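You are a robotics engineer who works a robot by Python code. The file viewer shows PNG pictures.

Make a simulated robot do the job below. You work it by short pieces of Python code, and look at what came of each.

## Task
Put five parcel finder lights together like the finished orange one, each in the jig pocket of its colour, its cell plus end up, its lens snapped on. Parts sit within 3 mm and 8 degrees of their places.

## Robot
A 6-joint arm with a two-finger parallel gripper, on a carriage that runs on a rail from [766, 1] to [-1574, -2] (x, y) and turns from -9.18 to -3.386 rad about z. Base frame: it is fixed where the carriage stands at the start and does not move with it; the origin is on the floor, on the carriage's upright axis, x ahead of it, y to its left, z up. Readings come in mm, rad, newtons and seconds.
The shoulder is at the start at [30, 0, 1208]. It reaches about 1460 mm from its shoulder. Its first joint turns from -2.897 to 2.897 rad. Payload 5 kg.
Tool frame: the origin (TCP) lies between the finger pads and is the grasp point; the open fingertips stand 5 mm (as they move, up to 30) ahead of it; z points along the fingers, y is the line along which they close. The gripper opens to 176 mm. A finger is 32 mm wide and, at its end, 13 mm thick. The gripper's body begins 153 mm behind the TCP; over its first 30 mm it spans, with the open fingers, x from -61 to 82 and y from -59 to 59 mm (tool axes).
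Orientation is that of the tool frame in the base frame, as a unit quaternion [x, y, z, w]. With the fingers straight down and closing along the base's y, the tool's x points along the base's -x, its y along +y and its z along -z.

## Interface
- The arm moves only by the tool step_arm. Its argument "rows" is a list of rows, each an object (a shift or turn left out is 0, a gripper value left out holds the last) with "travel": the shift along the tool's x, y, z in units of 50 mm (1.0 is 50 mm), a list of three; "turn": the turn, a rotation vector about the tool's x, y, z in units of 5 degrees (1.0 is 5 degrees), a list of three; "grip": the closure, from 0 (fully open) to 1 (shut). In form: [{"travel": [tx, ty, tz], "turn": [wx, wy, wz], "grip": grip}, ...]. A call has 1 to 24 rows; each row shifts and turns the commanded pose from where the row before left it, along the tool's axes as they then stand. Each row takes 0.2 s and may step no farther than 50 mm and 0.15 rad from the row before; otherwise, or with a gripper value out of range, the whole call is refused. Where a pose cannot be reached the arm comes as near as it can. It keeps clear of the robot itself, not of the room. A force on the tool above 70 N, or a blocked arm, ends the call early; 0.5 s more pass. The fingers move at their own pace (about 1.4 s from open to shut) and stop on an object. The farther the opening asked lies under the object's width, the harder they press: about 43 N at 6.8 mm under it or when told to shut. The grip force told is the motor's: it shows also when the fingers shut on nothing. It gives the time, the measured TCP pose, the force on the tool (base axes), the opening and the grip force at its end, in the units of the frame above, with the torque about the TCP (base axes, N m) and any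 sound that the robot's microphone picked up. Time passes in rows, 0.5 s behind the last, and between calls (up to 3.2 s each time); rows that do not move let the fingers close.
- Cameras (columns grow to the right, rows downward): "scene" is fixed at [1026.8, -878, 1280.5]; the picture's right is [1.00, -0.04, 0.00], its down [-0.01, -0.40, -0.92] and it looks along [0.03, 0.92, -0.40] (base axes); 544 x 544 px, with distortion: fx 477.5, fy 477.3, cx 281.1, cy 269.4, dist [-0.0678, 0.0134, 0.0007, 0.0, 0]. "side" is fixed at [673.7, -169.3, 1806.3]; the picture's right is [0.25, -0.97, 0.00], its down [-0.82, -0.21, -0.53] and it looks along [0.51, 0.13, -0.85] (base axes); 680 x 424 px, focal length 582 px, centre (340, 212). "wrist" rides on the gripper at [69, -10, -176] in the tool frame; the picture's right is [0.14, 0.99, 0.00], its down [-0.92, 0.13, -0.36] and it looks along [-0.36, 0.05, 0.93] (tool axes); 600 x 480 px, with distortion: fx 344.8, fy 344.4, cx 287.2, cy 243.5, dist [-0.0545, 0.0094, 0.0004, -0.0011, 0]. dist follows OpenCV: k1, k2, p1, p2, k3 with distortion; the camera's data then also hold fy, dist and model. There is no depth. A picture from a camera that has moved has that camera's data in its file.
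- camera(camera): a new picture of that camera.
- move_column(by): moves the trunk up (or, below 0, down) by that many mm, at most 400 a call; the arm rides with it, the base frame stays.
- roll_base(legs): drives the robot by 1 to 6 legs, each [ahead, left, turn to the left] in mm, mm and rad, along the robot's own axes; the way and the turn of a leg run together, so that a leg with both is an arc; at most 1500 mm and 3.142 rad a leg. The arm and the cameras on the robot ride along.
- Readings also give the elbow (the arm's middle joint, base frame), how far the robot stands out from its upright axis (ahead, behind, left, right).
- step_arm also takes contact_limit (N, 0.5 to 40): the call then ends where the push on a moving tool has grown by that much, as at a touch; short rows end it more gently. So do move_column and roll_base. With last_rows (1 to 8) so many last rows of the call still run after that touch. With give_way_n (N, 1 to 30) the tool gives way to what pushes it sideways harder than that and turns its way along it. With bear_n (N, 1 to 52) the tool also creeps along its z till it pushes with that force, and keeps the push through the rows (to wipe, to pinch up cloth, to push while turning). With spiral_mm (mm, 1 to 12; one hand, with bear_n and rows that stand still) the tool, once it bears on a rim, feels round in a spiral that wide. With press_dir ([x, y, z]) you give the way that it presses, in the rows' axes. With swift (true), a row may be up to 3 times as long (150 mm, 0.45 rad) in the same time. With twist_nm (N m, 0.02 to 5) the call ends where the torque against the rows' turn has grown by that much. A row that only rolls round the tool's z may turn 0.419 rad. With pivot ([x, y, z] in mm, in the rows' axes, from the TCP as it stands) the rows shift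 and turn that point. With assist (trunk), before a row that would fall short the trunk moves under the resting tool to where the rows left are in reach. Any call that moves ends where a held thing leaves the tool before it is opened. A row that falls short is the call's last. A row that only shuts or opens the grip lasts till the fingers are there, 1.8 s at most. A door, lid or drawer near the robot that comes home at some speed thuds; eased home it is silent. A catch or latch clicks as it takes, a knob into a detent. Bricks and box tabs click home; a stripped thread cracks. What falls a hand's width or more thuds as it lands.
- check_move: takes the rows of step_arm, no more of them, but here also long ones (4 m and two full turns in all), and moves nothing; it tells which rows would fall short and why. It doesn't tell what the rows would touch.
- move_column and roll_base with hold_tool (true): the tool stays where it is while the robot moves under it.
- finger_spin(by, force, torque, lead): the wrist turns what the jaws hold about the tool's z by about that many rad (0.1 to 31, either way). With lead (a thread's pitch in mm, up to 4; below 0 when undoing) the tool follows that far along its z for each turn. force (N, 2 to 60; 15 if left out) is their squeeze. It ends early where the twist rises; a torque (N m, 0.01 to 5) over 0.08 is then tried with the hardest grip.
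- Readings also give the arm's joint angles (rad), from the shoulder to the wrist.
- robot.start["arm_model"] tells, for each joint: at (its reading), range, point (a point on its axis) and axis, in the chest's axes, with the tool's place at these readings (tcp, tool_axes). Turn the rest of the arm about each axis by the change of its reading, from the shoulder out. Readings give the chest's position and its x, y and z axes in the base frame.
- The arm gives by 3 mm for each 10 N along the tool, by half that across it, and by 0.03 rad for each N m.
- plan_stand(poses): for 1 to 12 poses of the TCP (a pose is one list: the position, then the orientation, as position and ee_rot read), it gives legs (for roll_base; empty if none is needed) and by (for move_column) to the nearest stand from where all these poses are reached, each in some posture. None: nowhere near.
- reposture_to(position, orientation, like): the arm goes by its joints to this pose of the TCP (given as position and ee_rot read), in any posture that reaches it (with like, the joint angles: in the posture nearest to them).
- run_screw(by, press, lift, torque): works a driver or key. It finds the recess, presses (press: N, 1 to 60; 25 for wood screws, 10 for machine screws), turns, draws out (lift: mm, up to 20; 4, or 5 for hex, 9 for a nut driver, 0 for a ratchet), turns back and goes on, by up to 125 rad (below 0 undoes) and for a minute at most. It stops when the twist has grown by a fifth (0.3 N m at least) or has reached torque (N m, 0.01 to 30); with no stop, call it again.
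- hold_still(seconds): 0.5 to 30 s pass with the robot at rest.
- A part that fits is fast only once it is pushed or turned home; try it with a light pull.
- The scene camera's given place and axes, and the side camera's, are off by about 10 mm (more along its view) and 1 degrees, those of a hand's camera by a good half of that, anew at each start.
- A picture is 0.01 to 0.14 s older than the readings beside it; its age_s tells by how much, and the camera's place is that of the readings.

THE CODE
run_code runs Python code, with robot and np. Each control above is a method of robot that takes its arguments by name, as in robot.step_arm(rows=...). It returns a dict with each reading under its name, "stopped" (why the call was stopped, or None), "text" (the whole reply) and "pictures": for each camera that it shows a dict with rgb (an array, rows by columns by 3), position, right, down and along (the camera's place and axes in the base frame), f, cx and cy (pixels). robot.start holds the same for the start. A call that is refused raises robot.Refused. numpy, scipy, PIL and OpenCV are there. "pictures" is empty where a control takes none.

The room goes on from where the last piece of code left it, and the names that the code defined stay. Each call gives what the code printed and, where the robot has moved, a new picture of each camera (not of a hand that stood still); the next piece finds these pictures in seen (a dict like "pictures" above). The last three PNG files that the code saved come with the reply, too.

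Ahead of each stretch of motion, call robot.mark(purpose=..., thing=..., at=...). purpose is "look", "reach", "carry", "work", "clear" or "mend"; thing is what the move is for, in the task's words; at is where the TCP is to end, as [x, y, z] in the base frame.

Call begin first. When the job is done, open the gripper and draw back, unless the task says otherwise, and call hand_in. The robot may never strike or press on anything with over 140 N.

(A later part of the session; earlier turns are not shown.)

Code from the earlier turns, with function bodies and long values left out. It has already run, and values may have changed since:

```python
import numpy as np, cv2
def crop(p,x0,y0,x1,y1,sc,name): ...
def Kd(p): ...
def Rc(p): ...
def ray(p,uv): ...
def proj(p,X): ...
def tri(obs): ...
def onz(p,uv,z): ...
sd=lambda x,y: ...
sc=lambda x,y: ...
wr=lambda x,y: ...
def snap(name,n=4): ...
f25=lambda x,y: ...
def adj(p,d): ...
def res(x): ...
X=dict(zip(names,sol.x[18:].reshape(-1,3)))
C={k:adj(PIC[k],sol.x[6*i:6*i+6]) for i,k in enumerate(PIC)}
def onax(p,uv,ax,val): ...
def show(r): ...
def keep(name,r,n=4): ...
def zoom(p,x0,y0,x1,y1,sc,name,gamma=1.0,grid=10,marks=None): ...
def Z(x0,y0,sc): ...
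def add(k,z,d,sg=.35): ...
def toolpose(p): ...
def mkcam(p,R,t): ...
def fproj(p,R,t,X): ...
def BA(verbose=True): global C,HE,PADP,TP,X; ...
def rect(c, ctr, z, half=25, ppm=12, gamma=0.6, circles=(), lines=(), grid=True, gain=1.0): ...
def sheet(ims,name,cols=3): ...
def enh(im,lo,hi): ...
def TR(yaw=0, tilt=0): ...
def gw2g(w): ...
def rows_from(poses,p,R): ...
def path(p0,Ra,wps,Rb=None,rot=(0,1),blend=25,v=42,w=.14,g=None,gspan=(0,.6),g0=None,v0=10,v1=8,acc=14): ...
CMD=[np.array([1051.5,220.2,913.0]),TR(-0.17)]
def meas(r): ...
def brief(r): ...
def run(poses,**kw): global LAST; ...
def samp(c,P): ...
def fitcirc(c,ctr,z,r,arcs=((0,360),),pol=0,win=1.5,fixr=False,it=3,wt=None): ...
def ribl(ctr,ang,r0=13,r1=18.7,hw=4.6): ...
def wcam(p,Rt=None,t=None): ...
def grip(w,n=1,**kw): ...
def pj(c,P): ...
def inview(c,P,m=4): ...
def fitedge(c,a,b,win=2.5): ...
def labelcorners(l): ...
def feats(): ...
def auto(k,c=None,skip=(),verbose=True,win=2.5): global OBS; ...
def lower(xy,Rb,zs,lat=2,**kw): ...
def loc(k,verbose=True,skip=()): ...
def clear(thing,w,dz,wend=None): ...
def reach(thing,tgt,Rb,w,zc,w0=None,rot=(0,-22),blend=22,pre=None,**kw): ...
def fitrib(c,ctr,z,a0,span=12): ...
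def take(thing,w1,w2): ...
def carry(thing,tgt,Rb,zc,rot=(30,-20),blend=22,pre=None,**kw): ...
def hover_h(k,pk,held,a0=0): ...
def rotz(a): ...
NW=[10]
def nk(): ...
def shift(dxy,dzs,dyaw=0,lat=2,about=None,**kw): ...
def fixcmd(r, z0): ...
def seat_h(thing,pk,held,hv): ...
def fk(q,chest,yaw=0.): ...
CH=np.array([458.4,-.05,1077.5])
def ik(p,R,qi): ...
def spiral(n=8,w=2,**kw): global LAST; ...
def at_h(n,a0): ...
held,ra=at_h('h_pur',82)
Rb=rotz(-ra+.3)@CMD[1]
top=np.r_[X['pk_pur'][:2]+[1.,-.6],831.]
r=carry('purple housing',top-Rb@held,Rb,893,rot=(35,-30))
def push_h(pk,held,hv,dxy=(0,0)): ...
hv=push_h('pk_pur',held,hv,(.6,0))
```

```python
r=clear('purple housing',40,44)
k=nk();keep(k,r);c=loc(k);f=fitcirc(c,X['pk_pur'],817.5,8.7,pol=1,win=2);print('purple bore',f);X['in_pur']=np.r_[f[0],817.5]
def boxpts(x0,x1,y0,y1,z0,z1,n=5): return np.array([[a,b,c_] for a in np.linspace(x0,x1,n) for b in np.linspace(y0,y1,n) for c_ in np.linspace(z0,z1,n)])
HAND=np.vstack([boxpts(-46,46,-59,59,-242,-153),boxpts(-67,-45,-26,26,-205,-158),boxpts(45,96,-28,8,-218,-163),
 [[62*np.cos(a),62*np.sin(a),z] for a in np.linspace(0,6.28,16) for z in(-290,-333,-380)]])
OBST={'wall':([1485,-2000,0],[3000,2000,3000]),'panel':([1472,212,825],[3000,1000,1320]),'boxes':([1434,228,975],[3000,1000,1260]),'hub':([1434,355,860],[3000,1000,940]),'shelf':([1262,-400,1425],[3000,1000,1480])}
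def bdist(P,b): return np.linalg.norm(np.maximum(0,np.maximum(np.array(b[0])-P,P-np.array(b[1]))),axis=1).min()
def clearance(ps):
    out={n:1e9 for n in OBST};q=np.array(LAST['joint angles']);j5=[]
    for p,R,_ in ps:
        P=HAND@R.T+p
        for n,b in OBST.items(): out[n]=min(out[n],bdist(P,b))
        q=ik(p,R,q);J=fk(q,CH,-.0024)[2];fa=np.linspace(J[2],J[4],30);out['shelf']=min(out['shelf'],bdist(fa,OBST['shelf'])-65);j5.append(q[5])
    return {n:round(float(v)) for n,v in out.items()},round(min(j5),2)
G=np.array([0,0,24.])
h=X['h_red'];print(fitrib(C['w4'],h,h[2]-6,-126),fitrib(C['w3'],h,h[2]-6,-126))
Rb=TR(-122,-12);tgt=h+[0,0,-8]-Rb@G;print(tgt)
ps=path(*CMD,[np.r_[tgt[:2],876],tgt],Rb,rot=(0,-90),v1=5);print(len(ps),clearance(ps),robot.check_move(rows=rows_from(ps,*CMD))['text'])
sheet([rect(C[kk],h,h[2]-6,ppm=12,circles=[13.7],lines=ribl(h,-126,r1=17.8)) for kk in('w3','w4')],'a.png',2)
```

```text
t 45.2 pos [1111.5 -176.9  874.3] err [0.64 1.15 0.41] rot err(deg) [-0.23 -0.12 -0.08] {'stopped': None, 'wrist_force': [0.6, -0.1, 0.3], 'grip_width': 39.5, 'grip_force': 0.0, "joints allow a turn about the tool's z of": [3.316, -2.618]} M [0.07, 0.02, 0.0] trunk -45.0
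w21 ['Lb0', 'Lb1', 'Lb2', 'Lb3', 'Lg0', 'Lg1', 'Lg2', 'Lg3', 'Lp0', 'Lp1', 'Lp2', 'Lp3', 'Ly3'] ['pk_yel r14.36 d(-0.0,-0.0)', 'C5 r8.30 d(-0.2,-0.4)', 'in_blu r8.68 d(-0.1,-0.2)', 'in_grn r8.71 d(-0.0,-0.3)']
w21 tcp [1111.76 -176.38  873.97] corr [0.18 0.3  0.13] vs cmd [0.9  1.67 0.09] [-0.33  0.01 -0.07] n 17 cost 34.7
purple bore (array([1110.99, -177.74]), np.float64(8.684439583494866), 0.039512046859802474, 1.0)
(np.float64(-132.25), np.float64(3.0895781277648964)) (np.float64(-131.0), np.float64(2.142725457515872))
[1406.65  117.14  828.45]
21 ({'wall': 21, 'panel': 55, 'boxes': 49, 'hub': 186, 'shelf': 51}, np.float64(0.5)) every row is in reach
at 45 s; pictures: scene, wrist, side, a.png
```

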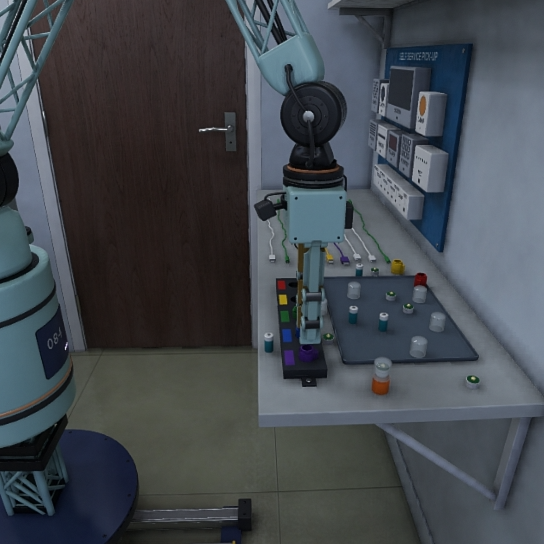

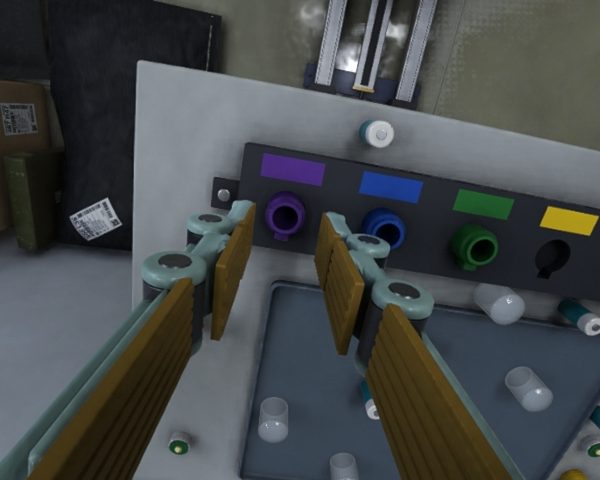

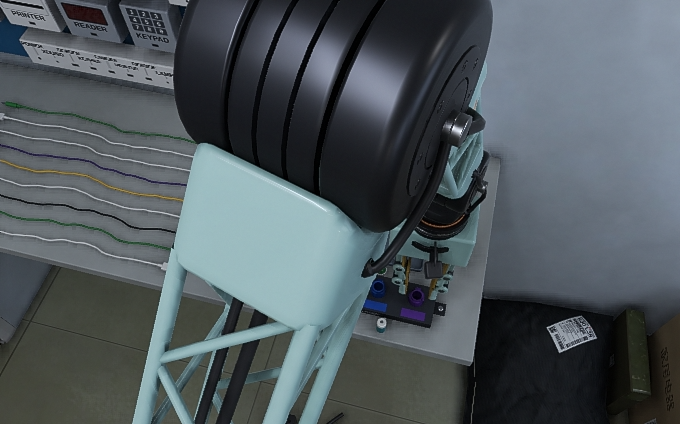

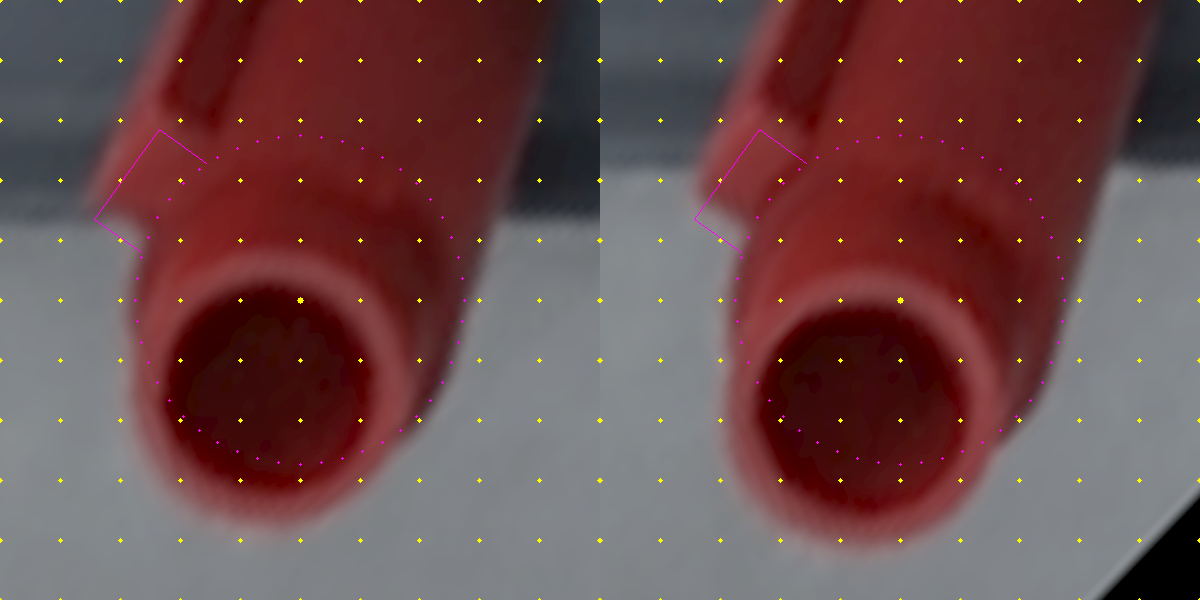

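```python
CMD[0][:2]+=[.3,.6]
r=reach('red housing',tgt,Rb,42,876,rot=(0,-90))
held,ra=at_h('h_red',-126)
```

```text
21 every row is in reach
t 49.8 pos [1408.   115.2  828.6] err [ 1.35 -1.94  0.15] rot err(deg) [-0.03  0.18 -0.27] {'stopped': None, 'wrist_force': [-0.9, 0.0, 0.9], 'grip_width': 41.8, 'grip_force': 0.1, "joints allow a turn about the tool's z of": [1.047, -4.887]} M [0.0, -0.01, -0.04] trunk -45.0
w22 [] ['h_yel r8.71 d(0.1,0.0)']
w22 tcp [1407.99  115.02  827.97] corr [-0.3  -0.17  0.  ] vs cmd [ 1.34 -2.12 -0.48] [ 0.08  0.11 -0.28] n 1 cost 0.2
bore (array([1408.45,  121.87]), np.float64(8.785511595446161), 0.03771505824142185, 1.0) in hand [ 2.79 -3.23 15.93] rib (np.float64(-124.25), np.float64(3.375842001515447))
at 50 s; pictures: scene, wrist, side, a.png
```

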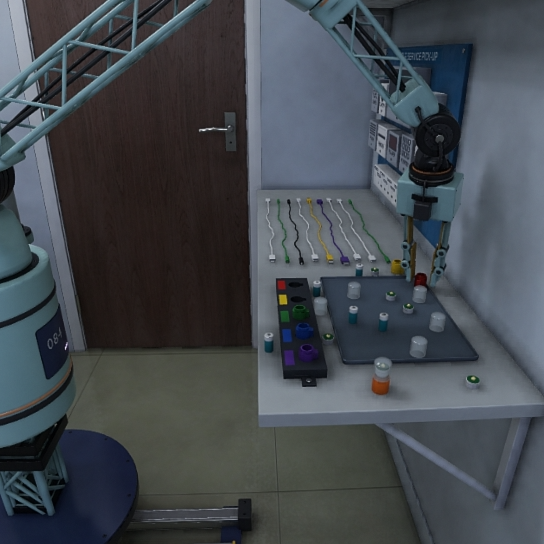

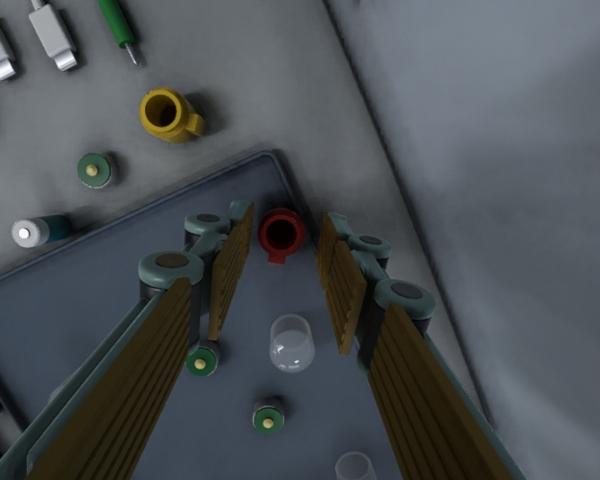

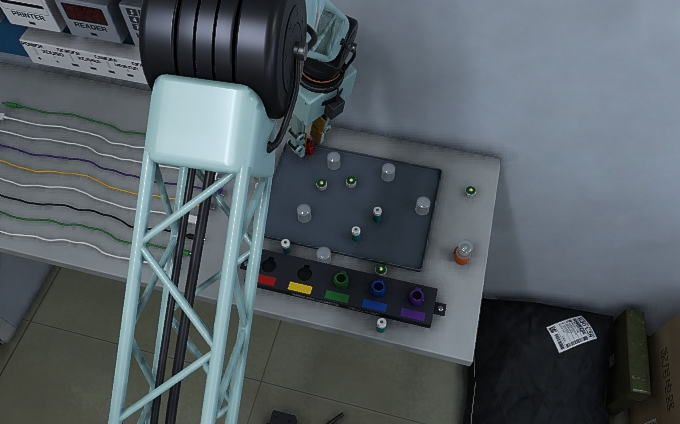

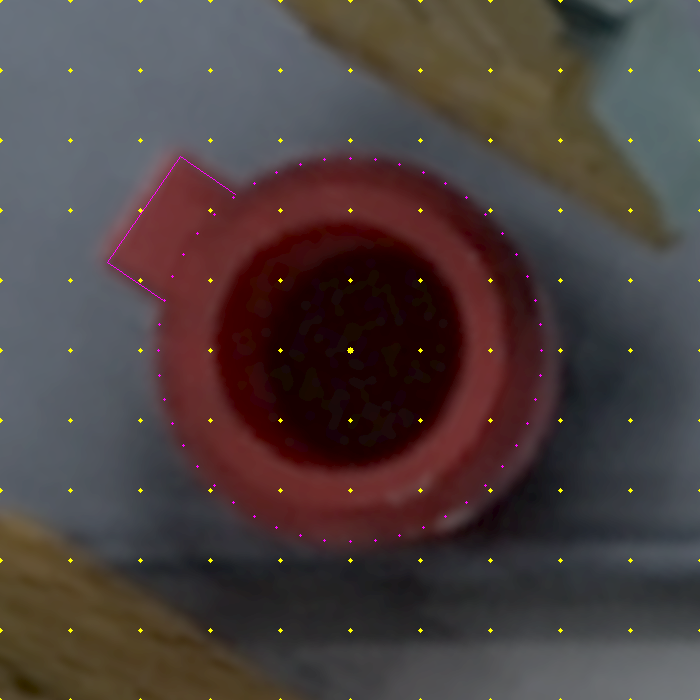

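```python
kr='w%d'%NW[0];c=C[kr];hy=X['h_yel'];f=fitcirc(c,hy,hy[2],8.7,pol=1);print('yellow',f,fitrib(c,f[0],hy[2]-8,-48))
ims=[rect(c,f[0],hy[2]-8,ppm=12,circles=[13.7],lines=ribl(f[0],-48,r1=17.8))]
robot.mark(purpose='reach',thing='red housing',at=(CMD[0]+CMD[1]@[0,-2.5,0]).tolist())
p1=CMD[0]+CMD[1]@[0,-2.5,0]
r=run([((CMD[0]+p1)/2,CMD[1],gw2g(40)),(p1,CMD[1],gw2g(37)),(p1,CMD[1],gw2g(31)),(p1,CMD[1],gw2g(21))])
assert 26<r['grip_width']<30
k=nk();keep(k,r);c=loc(k);Rt,t=TP[k];h=X['h_red']
f=fitcirc(c,h,h[2],8.7,pol=1,win=2.5);held=Rt.T@(np.r_[f[0],h[2]]-t);a=fitrib(c,f[0],h[2]-8,-125);print(f,held,a);axis_h=Rt.T@[0,0,1.];ra=a[0]
ims.append(rect(c,f[0],h[2]-8,ppm=12,circles=[13.7],lines=ribl(f[0],ra,r1=17.8)));sheet(ims,'a.png',2)
```

```text
yellow (array([1376.56,  211.63]), np.float64(8.710912428520347), 0.03405053715287387, 1.0) (np.float64(-41.5), np.float64(5.150091219954459))
t 51.4 pos [1405.8  116.3  828.4] err [ 1.27 -2.16 -0.05] rot err(deg) [ 0.08 -0.03 -0.12] {'stopped': None, 'wrist_force': [0.3, 0.2, -0.6], 'mean force': [0.0, -0.32, -0.21], 'grip_width': 28.0, 'grip_force': 34.3, "joints allow a turn about the tool's z of": [1.047, -4.887]} M [0.03, -0.01, 0.03] trunk -45.0
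w23 [] ['h_yel r8.74 d(0.0,-0.1)']
w23 tcp [1405.82  117.06  829.12] corr [-0.04  0.41  0.13] vs cmd [ 1.29 -1.4   0.67] [ 0.06  0.   -0.22] n 1 cost 0.3
(array([1408.3 ,  121.37]), np.float64(8.83794630104786), 0.03840490571047006, 0.9222222222222223) [ 1.49 -0.19 16.83] (np.float64(-124.0), np.float64(4.205774082162428))
at 51 s; pictures: scene, wrist, side, a.png
```

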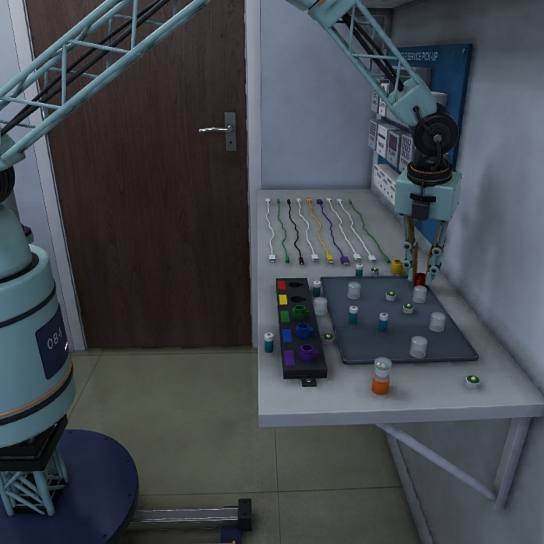

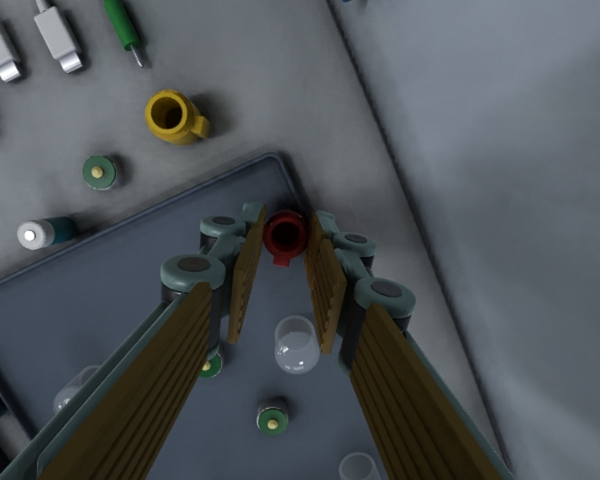

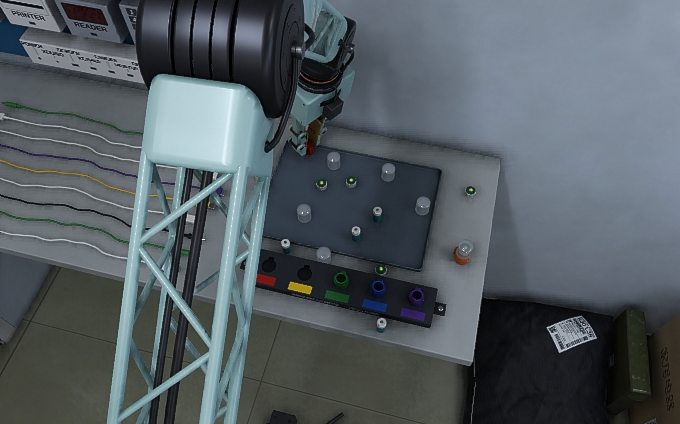

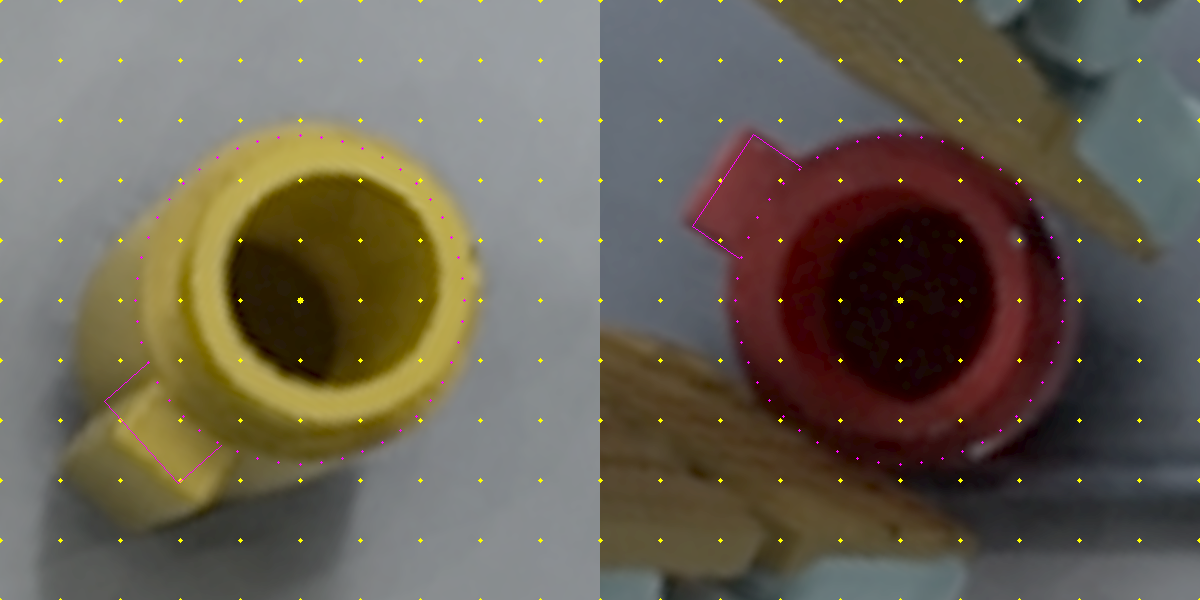

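```python
held=held+axis_h*.7
Rb=rotz(-ra+.2)@CMD[1];top=np.r_[X['pk_red'][:2],832.]
tgt=top-Rb@held
ps=path(*CMD,[np.r_[CMD[0][:2],880],np.r_[tgt[:2],880],tgt],Rb,rot=(75,-22),blend=22,v1=5);print(len(ps),clearance(ps))
r=carry('red housing',tgt,Rb,880,rot=(75,-22))
hv=hover_h(nk(),'pk_red',held)
```

```text
21 ({'wall': 23, 'panel': 55, 'boxes': 49, 'hub': 190, 'shelf': 54}, np.float64(0.67))
21 every row is in reach
t 56.1 pos [1116.3  111.   848.5] err [0.61 0.18 1.05] rot err(deg) [ 0.13 -0.17  0.09] {'stopped': None, 'wrist_force': [0.1, 0.4, -0.6], 'grip_width': 28.0, 'grip_force': 33.4, "joints allow a turn about the tool's z of": [2.793, -2.967]} M [0.04, -0.02, 0.0] trunk -45.0
w24 ['Lg0', 'Lg1', 'Lg2', 'Lg3', 'Lr0', 'Lr1', 'Lr2', 'Lr3', 'Ly0', 'Ly1', 'Ly2', 'Ly3'] ['pk_yel r14.36 d(0.0,-0.0)', 'pk_grn r14.46 d(-0.0,0.0)', 'C3 r8.46 d(0.4,0.0)', 'in_grn r8.67 d(0.1,0.3)']
w24 tcp [1116.39  110.67  848.8 ] corr [ 0.51 -0.09  0.12] vs cmd [ 0.7  -0.14  1.35] [ 0.12 -0.12  0.01] n 16 cost 10.5
bore (array([1111.46,  110.31]), np.float64(8.785540233952613), 0.029436809447589418, 1.0) z 833.3389915536926 off [ 0.71 -0.12] in hand [ 1.66 -0.2  16.15] rib (np.float64(-1.75), np.float64(1.8993229538345962))
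at 56 s; pictures: scene, wrist, side, a.png
```

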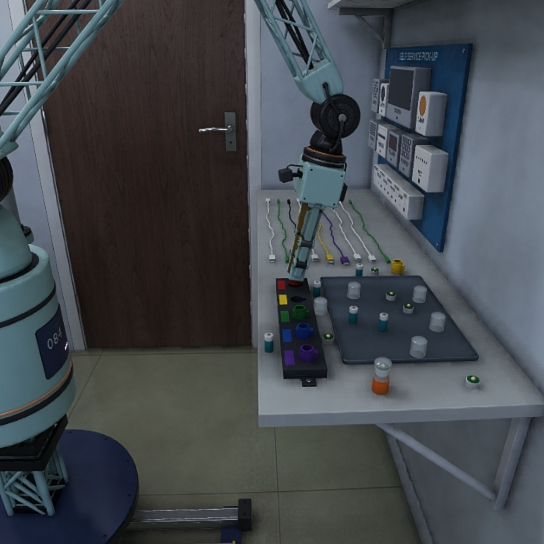

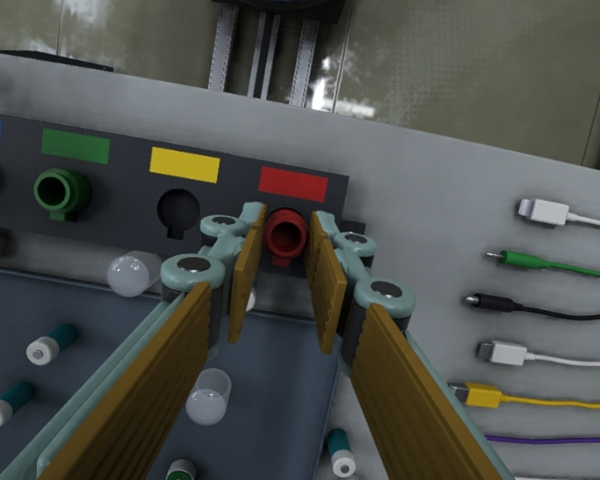

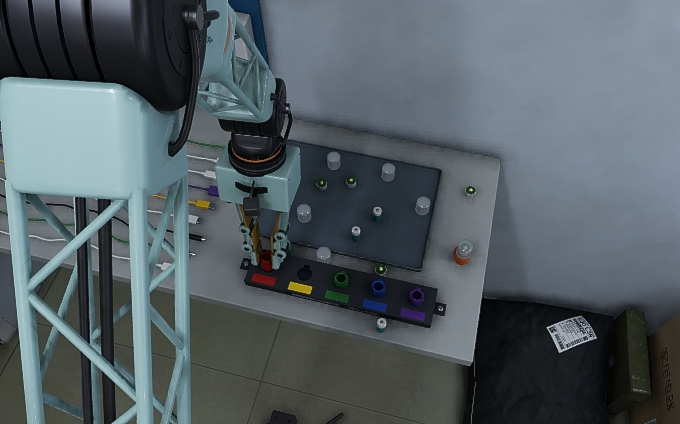

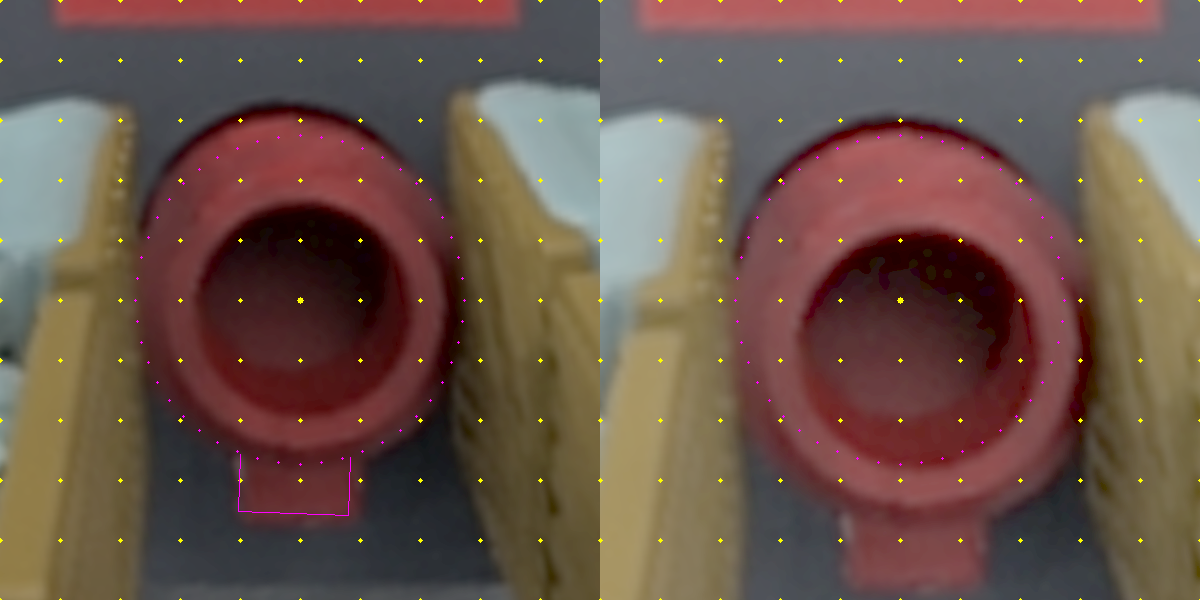

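```python
robot.mark(purpose='carry',thing='red housing',at=(CMD[0]-[0,0,15]).tolist())
shift([0,0],[1.6,3.0,3.6]);hv=hover_h(nk(),'pk_red',held)
off=X['pk_red'][:2]-hv[0]
if np.linalg.norm(off)<1.0: hv=push_h('pk_red',held,hv,np.where(np.abs(off)>.4,off*.7,0))
```

```text
t 56.8 pos [1116.7  108.8  844.8] err [ 1.01 -2.02  0.95] rot err(deg) [ 0.11 -0.05 -0.02] {'stopped': None, 'wrist_force': [-0.2, 0.4, -0.4], 'grip_width': 28.0, 'grip_force': 34.1, "joints allow a turn about the tool's z of": [2.793, -2.967]} M [-0.02, -0.03, 0.02] trunk -45.0
w25 ['Lg0', 'Lg1', 'Lg2', 'Lg3', 'Lr0', 'Lr1', 'Lr2', 'Lr3', 'Ly0', 'Ly1', 'Ly2', 'Ly3'] ['pk_yel r14.38 d(-0.0,-0.0)', 'pk_grn r14.41 d(-0.1,0.1)', 'C3 r8.49 d(0.5,0.0)', 'in_grn r8.69 d(0.1,0.3)']
w25 tcp [1116.29  109.84  845.13] corr [0.16 1.1  0.7 ] vs cmd [ 0.6  -0.98  1.28] [ 0.08 -0.08 -0.03] n 16 cost 12.6
bore (array([1111.34,  109.48]), np.float64(8.782603187022124), 0.030619143046364705, 1.0) z 829.6715300711053 off [ 0.6  -0.96] in hand [ 1.66 -0.2  16.15] rib (np.float64(0.5), np.float64(2.055918770429422))
at 57 s; pictures: scene, wrist, side, a.png
```

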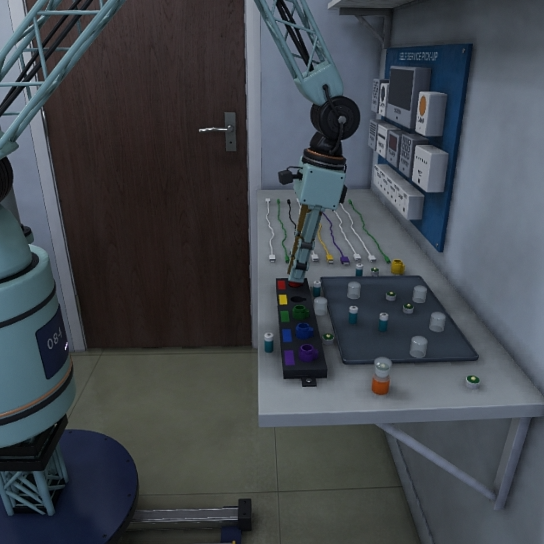

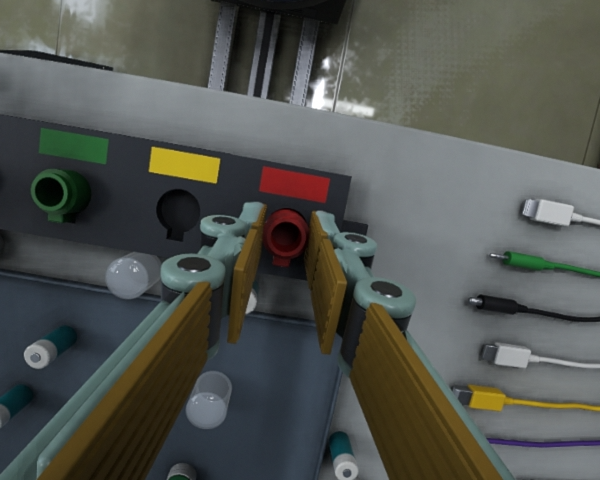

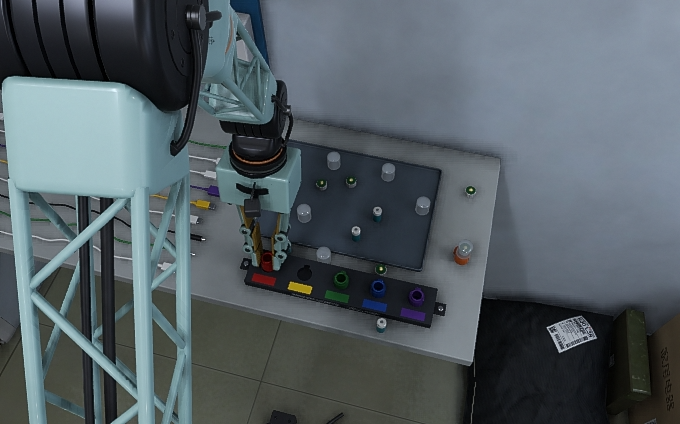

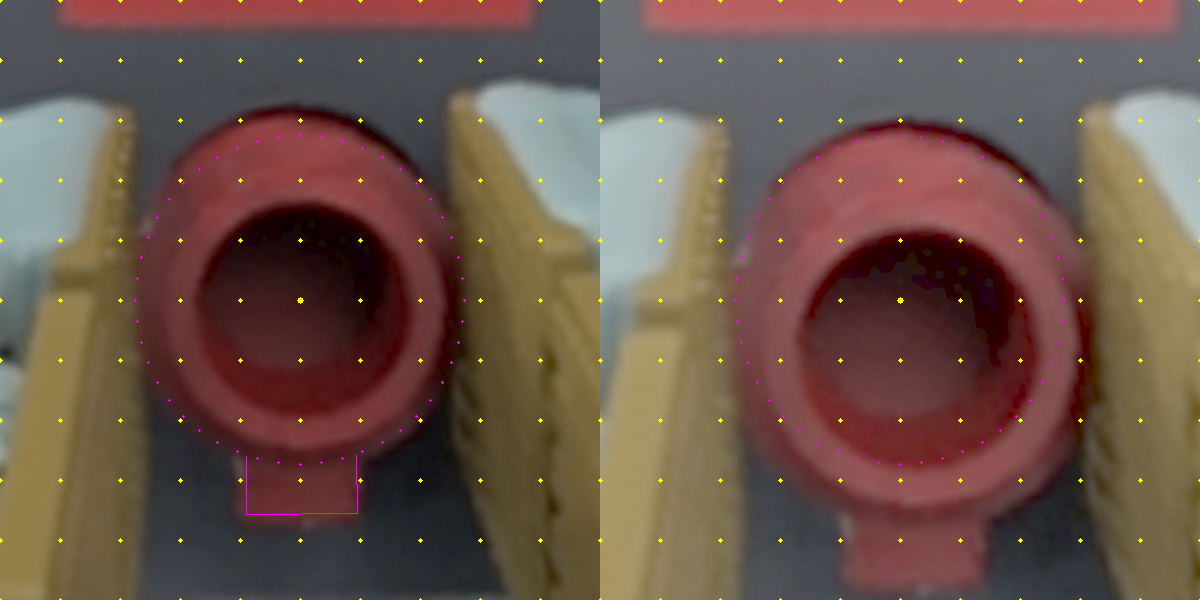

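```python
def down(): return [float(t) for t in CMD[1].T@[0,0,-1.]]
hv=push_h('pk_red',held,hv,off*.65)
if hv[1]>822:
    r=spiral(8,2,press_dir=down());print(r['text']);k=nk();hv=hover_h(k,'pk_red',held)
```

```text
t 58.9 pos [1116.5  111.4  832.3] err [ 1.2  -0.04  3.82] rot err(deg) [ 0.   -0.17 -0.01] {'stopped': "stopped in row 8: the force on the tool changed by as much as was asked; the commanded pose now lies on the row's line, as far along as the tool got", 'wrist_force': [-0.4, 0.3, -0.5], 'grip_width': 28.0, 'grip_force': 34.2, "joints allow a turn about the tool's z of": [2.793, -2.967], 'stopped in row 8': "the force on the tool changed by as much as was asked; the commanded pose now lies on the row's line, as far along as the tool got"} M [-0.05, 0.01, 0.02] trunk -45.0
w26 ['Lg0', 'Lg1', 'Lg2', 'Lg3', 'Lr0', 'Lr1', 'Lr2', 'Lr3', 'Ly0', 'Ly1', 'Ly2', 'Ly3'] ['pk_yel r14.37 d(-0.0,0.0)', 'pk_grn r14.53 d(0.0,-0.0)', 'C3 r8.50 d(0.4,0.1)', 'in_grn r8.69 d(0.1,0.3)']
w26 tcp [1115.91  111.32  832.75] corr [0.05 0.06 0.29] vs cmd [ 0.61 -0.12  4.27] [ 0.01 -0.08 -0.02] n 16 cost 12.6
bore (array([1110.95,  110.93]), np.float64(8.790431137226108), 0.029746972719316034, 1.0) z 817.2946031148263 off [0.2 0.5] in hand [ 1.67 -0.2  16.15] rib (np.float64(-1.5), np.float64(2.549276131161975))
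at 59 s; pictures: scene, wrist, side, a.png
```

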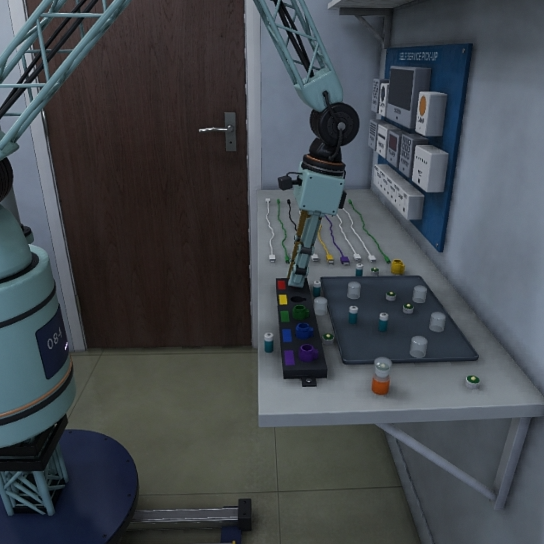

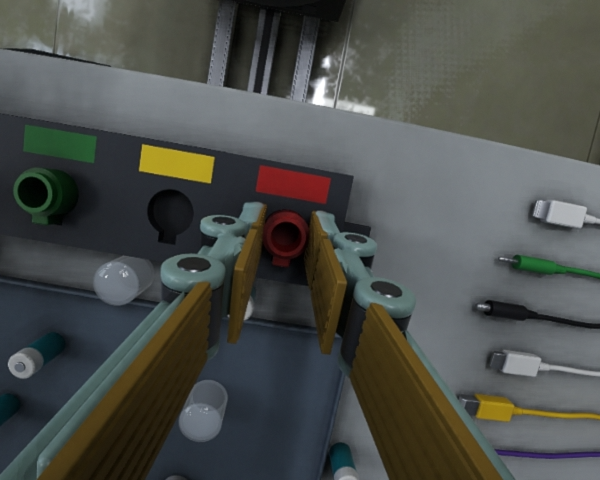

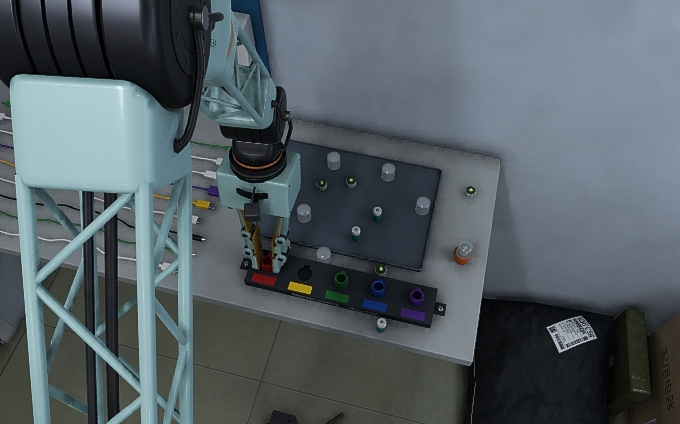

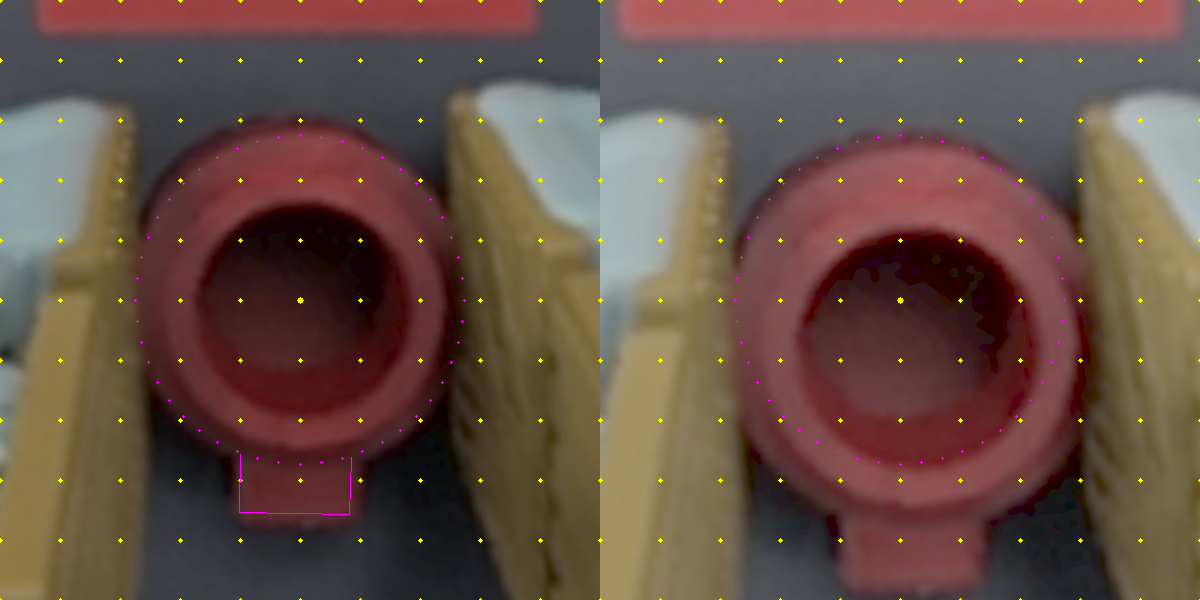

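```python
r=clear('red housing',40,42)
k=nk();keep(k,r);c=loc(k);f=fitcirc(c,X['pk_red'],817.5,8.7,pol=1,win=2);print('red bore',f);X['in_red']=np.r_[f[0],817.5]
h=X['h_yel'];Rb=TR(-27,10);tgt=h+[0,0,-8]-Rb@G;print(tgt)
ps=path(*CMD,[np.r_[tgt[:2],874],tgt],Rb,rot=(0,-110),blend=22,v1=5);cl=clearance(ps);print(len(ps),cl);assert min(cl[0].values())>14
r=reach('yellow housing',tgt,Rb,42,874,rot=(0,-110))
held,ra=at_h('h_yel',-42)
```

```text
t 60.4 pos [1114.6  111.6  876. ] err [-0.7   0.16  1.55] rot err(deg) [ 0.01 -0.29 -0.01] {'stopped': None, 'wrist_force': [0.6, 0.5, -0.1], 'grip_width': 39.9, 'grip_force': 0.1, "joints allow a turn about the tool's z of": [2.793, -2.967]} M [0.01, -0.04, -0.01] trunk -45.0
w27 ['Lg0', 'Lg1', 'Lg2', 'Lg3', 'Lr0', 'Lr1', 'Lr2', 'Lr3', 'Ly0', 'Ly1', 'Ly2', 'Ly3'] ['pk_yel r14.39 d(0.0,0.0)', 'pk_grn r14.70 d(0.1,-0.2)', 'C1 r8.47 d(0.0,0.1)', 'C3 r8.38 d(0.4,0.1)', 'in_grn r8.70 d(0.1,0.2)']
w27 tcp [1115.08  111.34  874.52] corr [ 0.65 -0.06 -0.22] vs cmd [-0.21 -0.1   0.07] [ 0.07 -0.19 -0.01] n 18 cost 10.3
red bore (array([1110.93,  110.91]), np.float64(8.72880308471757), 0.04113004440730439, 1.0)
[1372.8   213.49  825.26]
11 ({'wall': 66, 'panel': 53, 'boxes': 17, 'hub': 103, 'shelf': 73}, np.float64(0.58))
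11 every row is in reach
t 63.1 pos [1374.3  212.8  826.2] err [ 1.5  -0.69  0.94] rot err(deg) [ 0.22  0.15 -0.28] {'stopped': None, 'wrist_force': [0.6, 0.5, -0.3], 'grip_width': 42.2, 'grip_force': 0.1, "joints allow a turn about the tool's z of": [2.094, -3.84]} M [-0.01, -0.02, 0.0] trunk -45.0
w28 [] ['C1 r8.29 d(0.0,-0.0)']
w28 tcp [1373.51  213.1   825.67] corr [-0.03  0.09 -0.03] vs cmd [ 0.71 -0.39  0.41] [ 0.3   0.11 -0.3 ] n 1 cost 0.0
bore (array([1376.35,  211.23]), np.float64(8.7532551269069), 0.03749382310859062, 1.0) in hand [-0.61 -0.42 16.39] rib (np.float64(-42.5), np.float64(3.527094133840993))
at 63 s; pictures: scene, wrist, side, a.png
```

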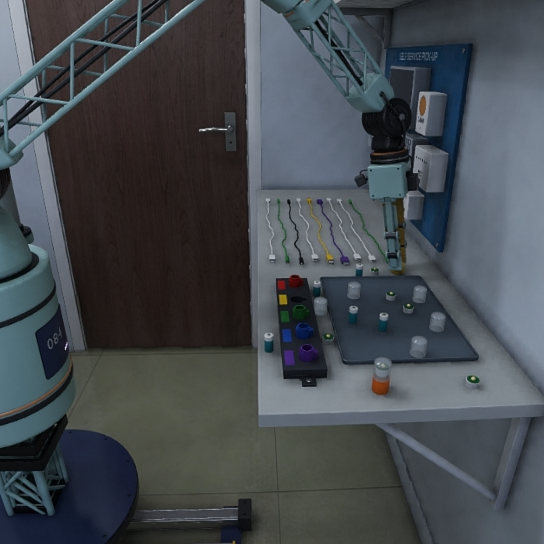

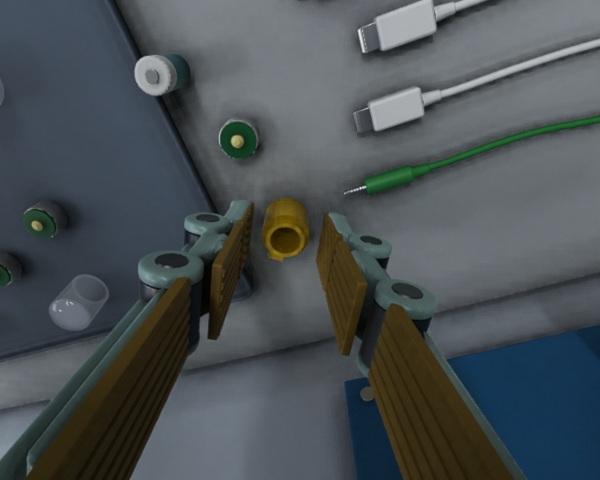

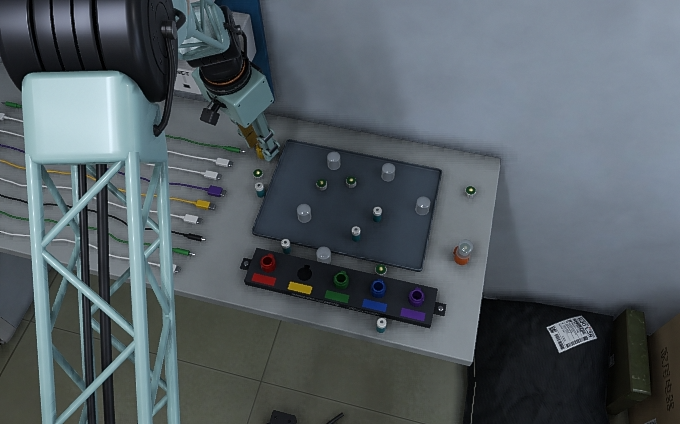

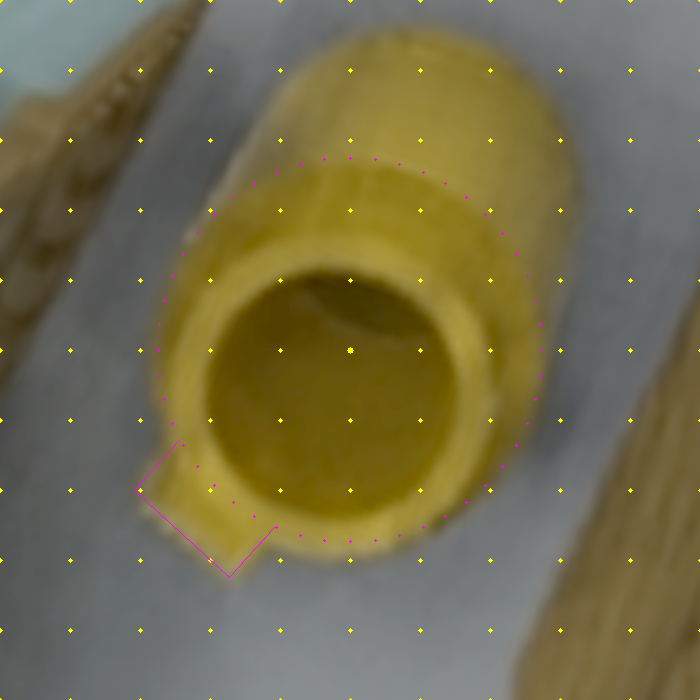

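```python
c=C['w28'];ctr=np.array([1376.35,211.23])
for z in(780,782,784): print(z,fitcirc(c,ctr,z,8.7,arcs=[(-50,10)],pol=1,fixr=True,win=2.5)[0]-ctr,fitcirc(C['w22'],X['h_yel'],z,8.7,arcs=[(80,200)],pol=1,fixr=True,win=2.5)[0]-X['h_yel'][:2])
r=take('yellow housing',31,21);assert 26<r['grip_width']<30
held[1]=-.2
Rb=rotz(41.8)@CMD[1];top=np.r_[X['pk_yel'][:2],830.5];tgt=top-Rb@held
ps=path(*CMD,[np.r_[CMD[0][:2],878],np.r_[tgt[:2],878],tgt],Rb,rot=(75,-30),blend=22,v1=5);cl=clearance(ps);print(len(ps),cl);assert min(cl[0].values())>14
r=carry('yellow housing',tgt,Rb,878,rot=(75,-30))
hv=hover_h(nk(),'pk_yel',held)
```

```text
780 [ 2.46 -1.03] [-1.08  1.75]
782 [ 1.44 -0.61] [-0.67  1.08]
784 [ 0.42 -0.19] [-0.26  0.41]
t 64.1 pos [1374.3  212.7  826.2] err [ 1.5  -0.79  0.94] rot err(deg) [ 0.22  0.15 -0.28] {'stopped': None, 'wrist_force': [0.4, 0.3, -0.5], 'mean force': [-0.25, 0.06, 0.01], 'grip_width': 27.4, 'grip_force': 33.2, "joints allow a turn about the tool's z of": [2.094, -3.84]} M [0.0, 0.01, 0.01] trunk -45.0
13 ({'wall': 66, 'panel': 53, 'boxes': 17, 'hub': 107, 'shelf': 73}, np.float64(0.15))
13 every row is in reach
t 67.2 pos [1108.    38.   845.7] err [ 0.59  0.31 -0.83] rot err(deg) [-0.04  0.16 -0.04] {'stopped': None, 'wrist_force': [-0.3, 0.3, 0.3], 'grip_width': 27.4, 'grip_force': 33.1, "joints allow a turn about the tool's z of": [3.491, -2.618]} M [-0.02, -0.06, 0.01] trunk -45.0
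w29 ['Lb0', 'Lb1', 'Lb2', 'Lb3', 'Lg0', 'Lg1', 'Lg2', 'Lg3', 'Lr0', 'Lr1', 'Lr2', 'Lr3', 'Ly0', 'Ly1', 'Ly2', 'Ly3'] ['in_blu r8.69 d(-0.3,0.5)', 'in_grn r8.72 d(-0.1,0.0)', 'in_red r8.72 d(-0.3,-0.3)']
w29 tcp [1107.63   36.7   845.61] corr [-0.67 -0.39 -0.57] vs cmd [ 0.21 -0.99 -0.92] [-0.08  0.16 -0.12] n 20 cost 25.1
bore (array([1111.02,   37.33]), np.float64(8.730809157336353), 0.04565283363413819, 1.0) z 829.5692184884784 off [ 0.22 -1.04] in hand [-0.65 -0.24 16.39] rib (np.float64(-0.5), np.float64(2.254234111613023))
at 67 s; pictures: scene, wrist, side, a.png
```

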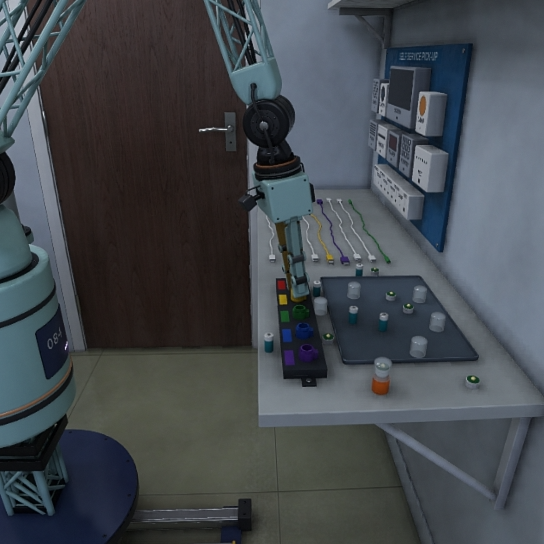

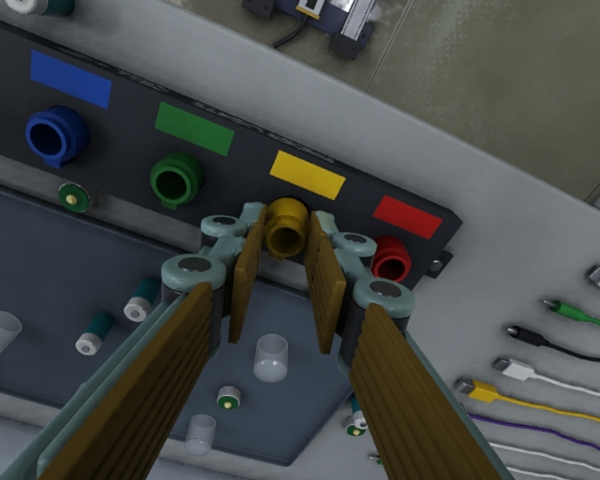

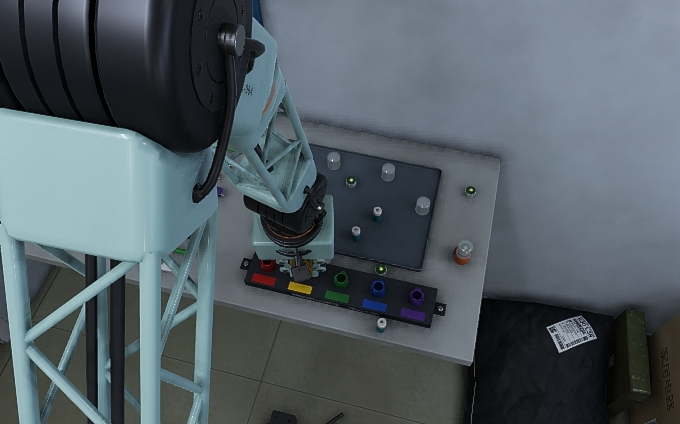

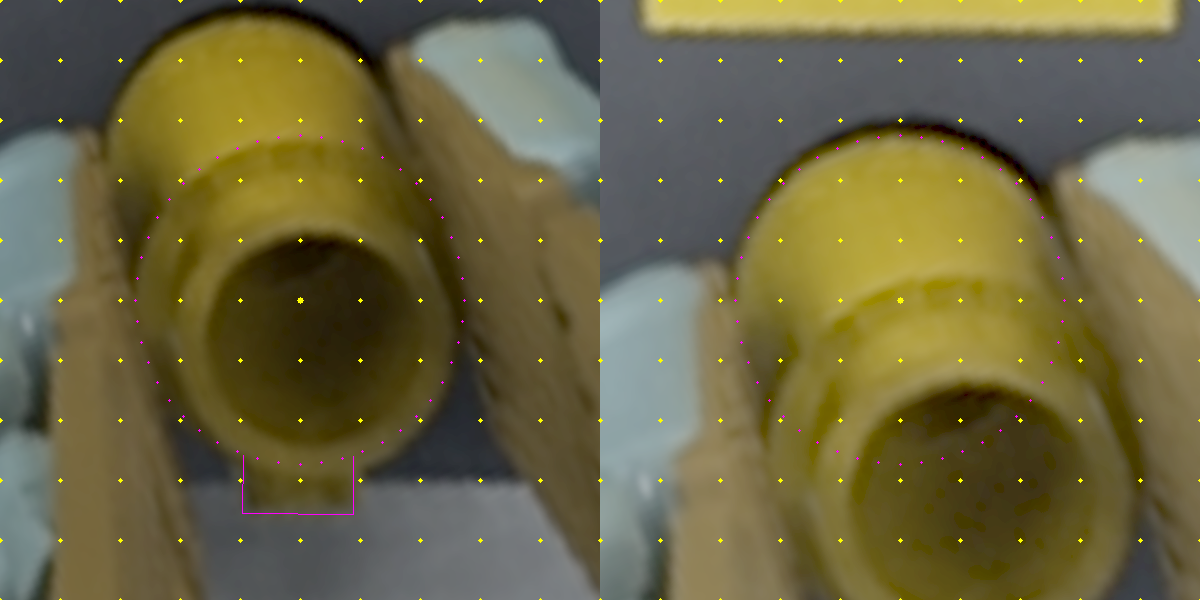

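```python
robot.mark(purpose='carry',thing='yellow housing',at=(CMD[0]+[0,.6,-13]).tolist())
hv=push_h('pk_yel',held,hv,(0,.65))
if hv[1]>822:
    r=spiral(8,2,press_dir=down());print(r['text']);k=nk();hv=hover_h(k,'pk_yel',held)
```

```text
t 68.3 pos [1107.7   37.7  844.8] err [ 0.29 -0.64 13.54] rot err(deg) [-0.04  0.16 -0.04] {'stopped': "stopped in row 3: the force on the tool changed by as much as was asked; the commanded pose now lies on the row's line, as far along as the tool got", 'wrist_force': [0.4, -0.3, 0.9], 'grip_width': 27.4, 'grip_force': 32.9, "joints allow a turn about the tool's z of": [3.491, -2.618], 'stopped in row 3': "the force on the tool changed by as much as was asked; the commanded pose now lies on the row's line, as far along as the tool got"} M [-0.02, -0.01, 0.01] trunk -45.0
w30 ['Lb0', 'Lb1', 'Lb2', 'Lb3', 'Lg0', 'Lg1', 'Lg2', 'Lg3', 'Lr0', 'Lr1', 'Lr2', 'Lr3', 'Ly0', 'Ly1', 'Ly2', 'Ly3'] ['in_blu r8.70 d(-0.2,0.4)', 'in_grn r8.72 d(-0.1,0.1)']
w30 tcp [1107.49   37.81  843.83] corr [-0.9  -0.03 -0.44] vs cmd [ 0.08 -0.53 12.56] [-0.11  0.09 -0.14] n 20 cost 28.6
bore (array([1110.84,   38.43]), np.float64(8.743685798486453), 0.03872873673202015, 1.0) z 827.7880864756977 off [0.04 0.06] in hand [-0.59 -0.22 16.38] rib (np.float64(1.25), np.float64(2.4499861040226993))
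t 75.1 pos [1104.2   36.8  836.2] err [-3.21 -1.54 -7.33] rot err(deg) [ 0.11 -2.38  0.65] {'stopped': 'stopped in row 2: it sank and bears again, or is held from two sides; the commanded pose is now the measured one', 'wrist_force': [-1.2, -0.8, 0.5], 'mean force': [-3.1, -0.03, 6.64], 'grip_width': 27.4, 'grip_force': 32.4, "joints allow a turn about the tool's z of": [4.189, -2.269], 'the tool went since the first touch': [-5.2, -1.1, -7.0], 'stopped in row 2': 'it sank and bears again, or is held from two sides; the commanded pose is now the measured one'} M [-0.02, 0.08, 0.0] trunk -45.0
time: 75.1
position: [1104.2, 36.8, 836.2]
ee_rot: [-0.134, 0.985, 0.01, 0.107]
wrist_force: [-1.2, -0.8, 0.5]
mean force: [-3.1, -0.03, 6.64]
moment: [-0.02, 0.08, 0.0]
grip_width: 27.4
grip_force: 32.4
joint angles: [-0.04, 0.557, 0.0, 2.327, 0.745, 0.059, -0.972]
elbow: [871.2, 14.1, 1607.5]
joints allow a turn about the tool's z of: [4.189, -2.269]
the tool went since the first touch: [-5.2, -1.1, -7.0]
trunk travel left (down, up): [-45.0, 305.0]
robot x, y, heading: [453.9, -0.9, -0.002]
stands out: [673.0, 2263.0, 350.0, 247.0]
chest position: [458.5, -0.1, 1077.5]
chest axes: [[1.0, -0.0024, 0.0], [0.0024, 1.0, 0.0], [0.0, 0.0, 1.0]]
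stopped in row 2: it sank and bears again, or is held from two sides; the commanded pose is now the measured one
w31 ['Lb0', 'Lb1', 'Lb2', 'Lb3', 'Lg0', 'Lg1', 'Lg2', 'Lg3', 'Lr0', 'Lr1', 'Lr2', 'Lr3', 'Ly0', 'Ly1', 'Ly2', 'Ly3'] ['pk_blu r14.63 d(0.2,-0.1)', 'in_blu r8.73 d(-0.3,0.4)', 'in_grn r8.74 d(-0.2,0.0)']
w31 tcp [1102.18   36.53  836.4 ] corr [-1.08  0.49  0.28] vs cmd [-5.23 -1.81 -7.12] [ 0.04 -2.4   0.5 ] n 20 cost 26.1
bore (array([1105.61,   37.2 ]), np.float64(7.834565073111875), 0.12066383924523816, 0.7666666666666667) z 820.5260055435049 off [-5.19 -1.17] in hand [-0.02 -0.09 16.26] rib (np.float64(6.0), np.float64(0.877718080915424))
at 75 s; pictures: scene, wrist, side, a.png
```

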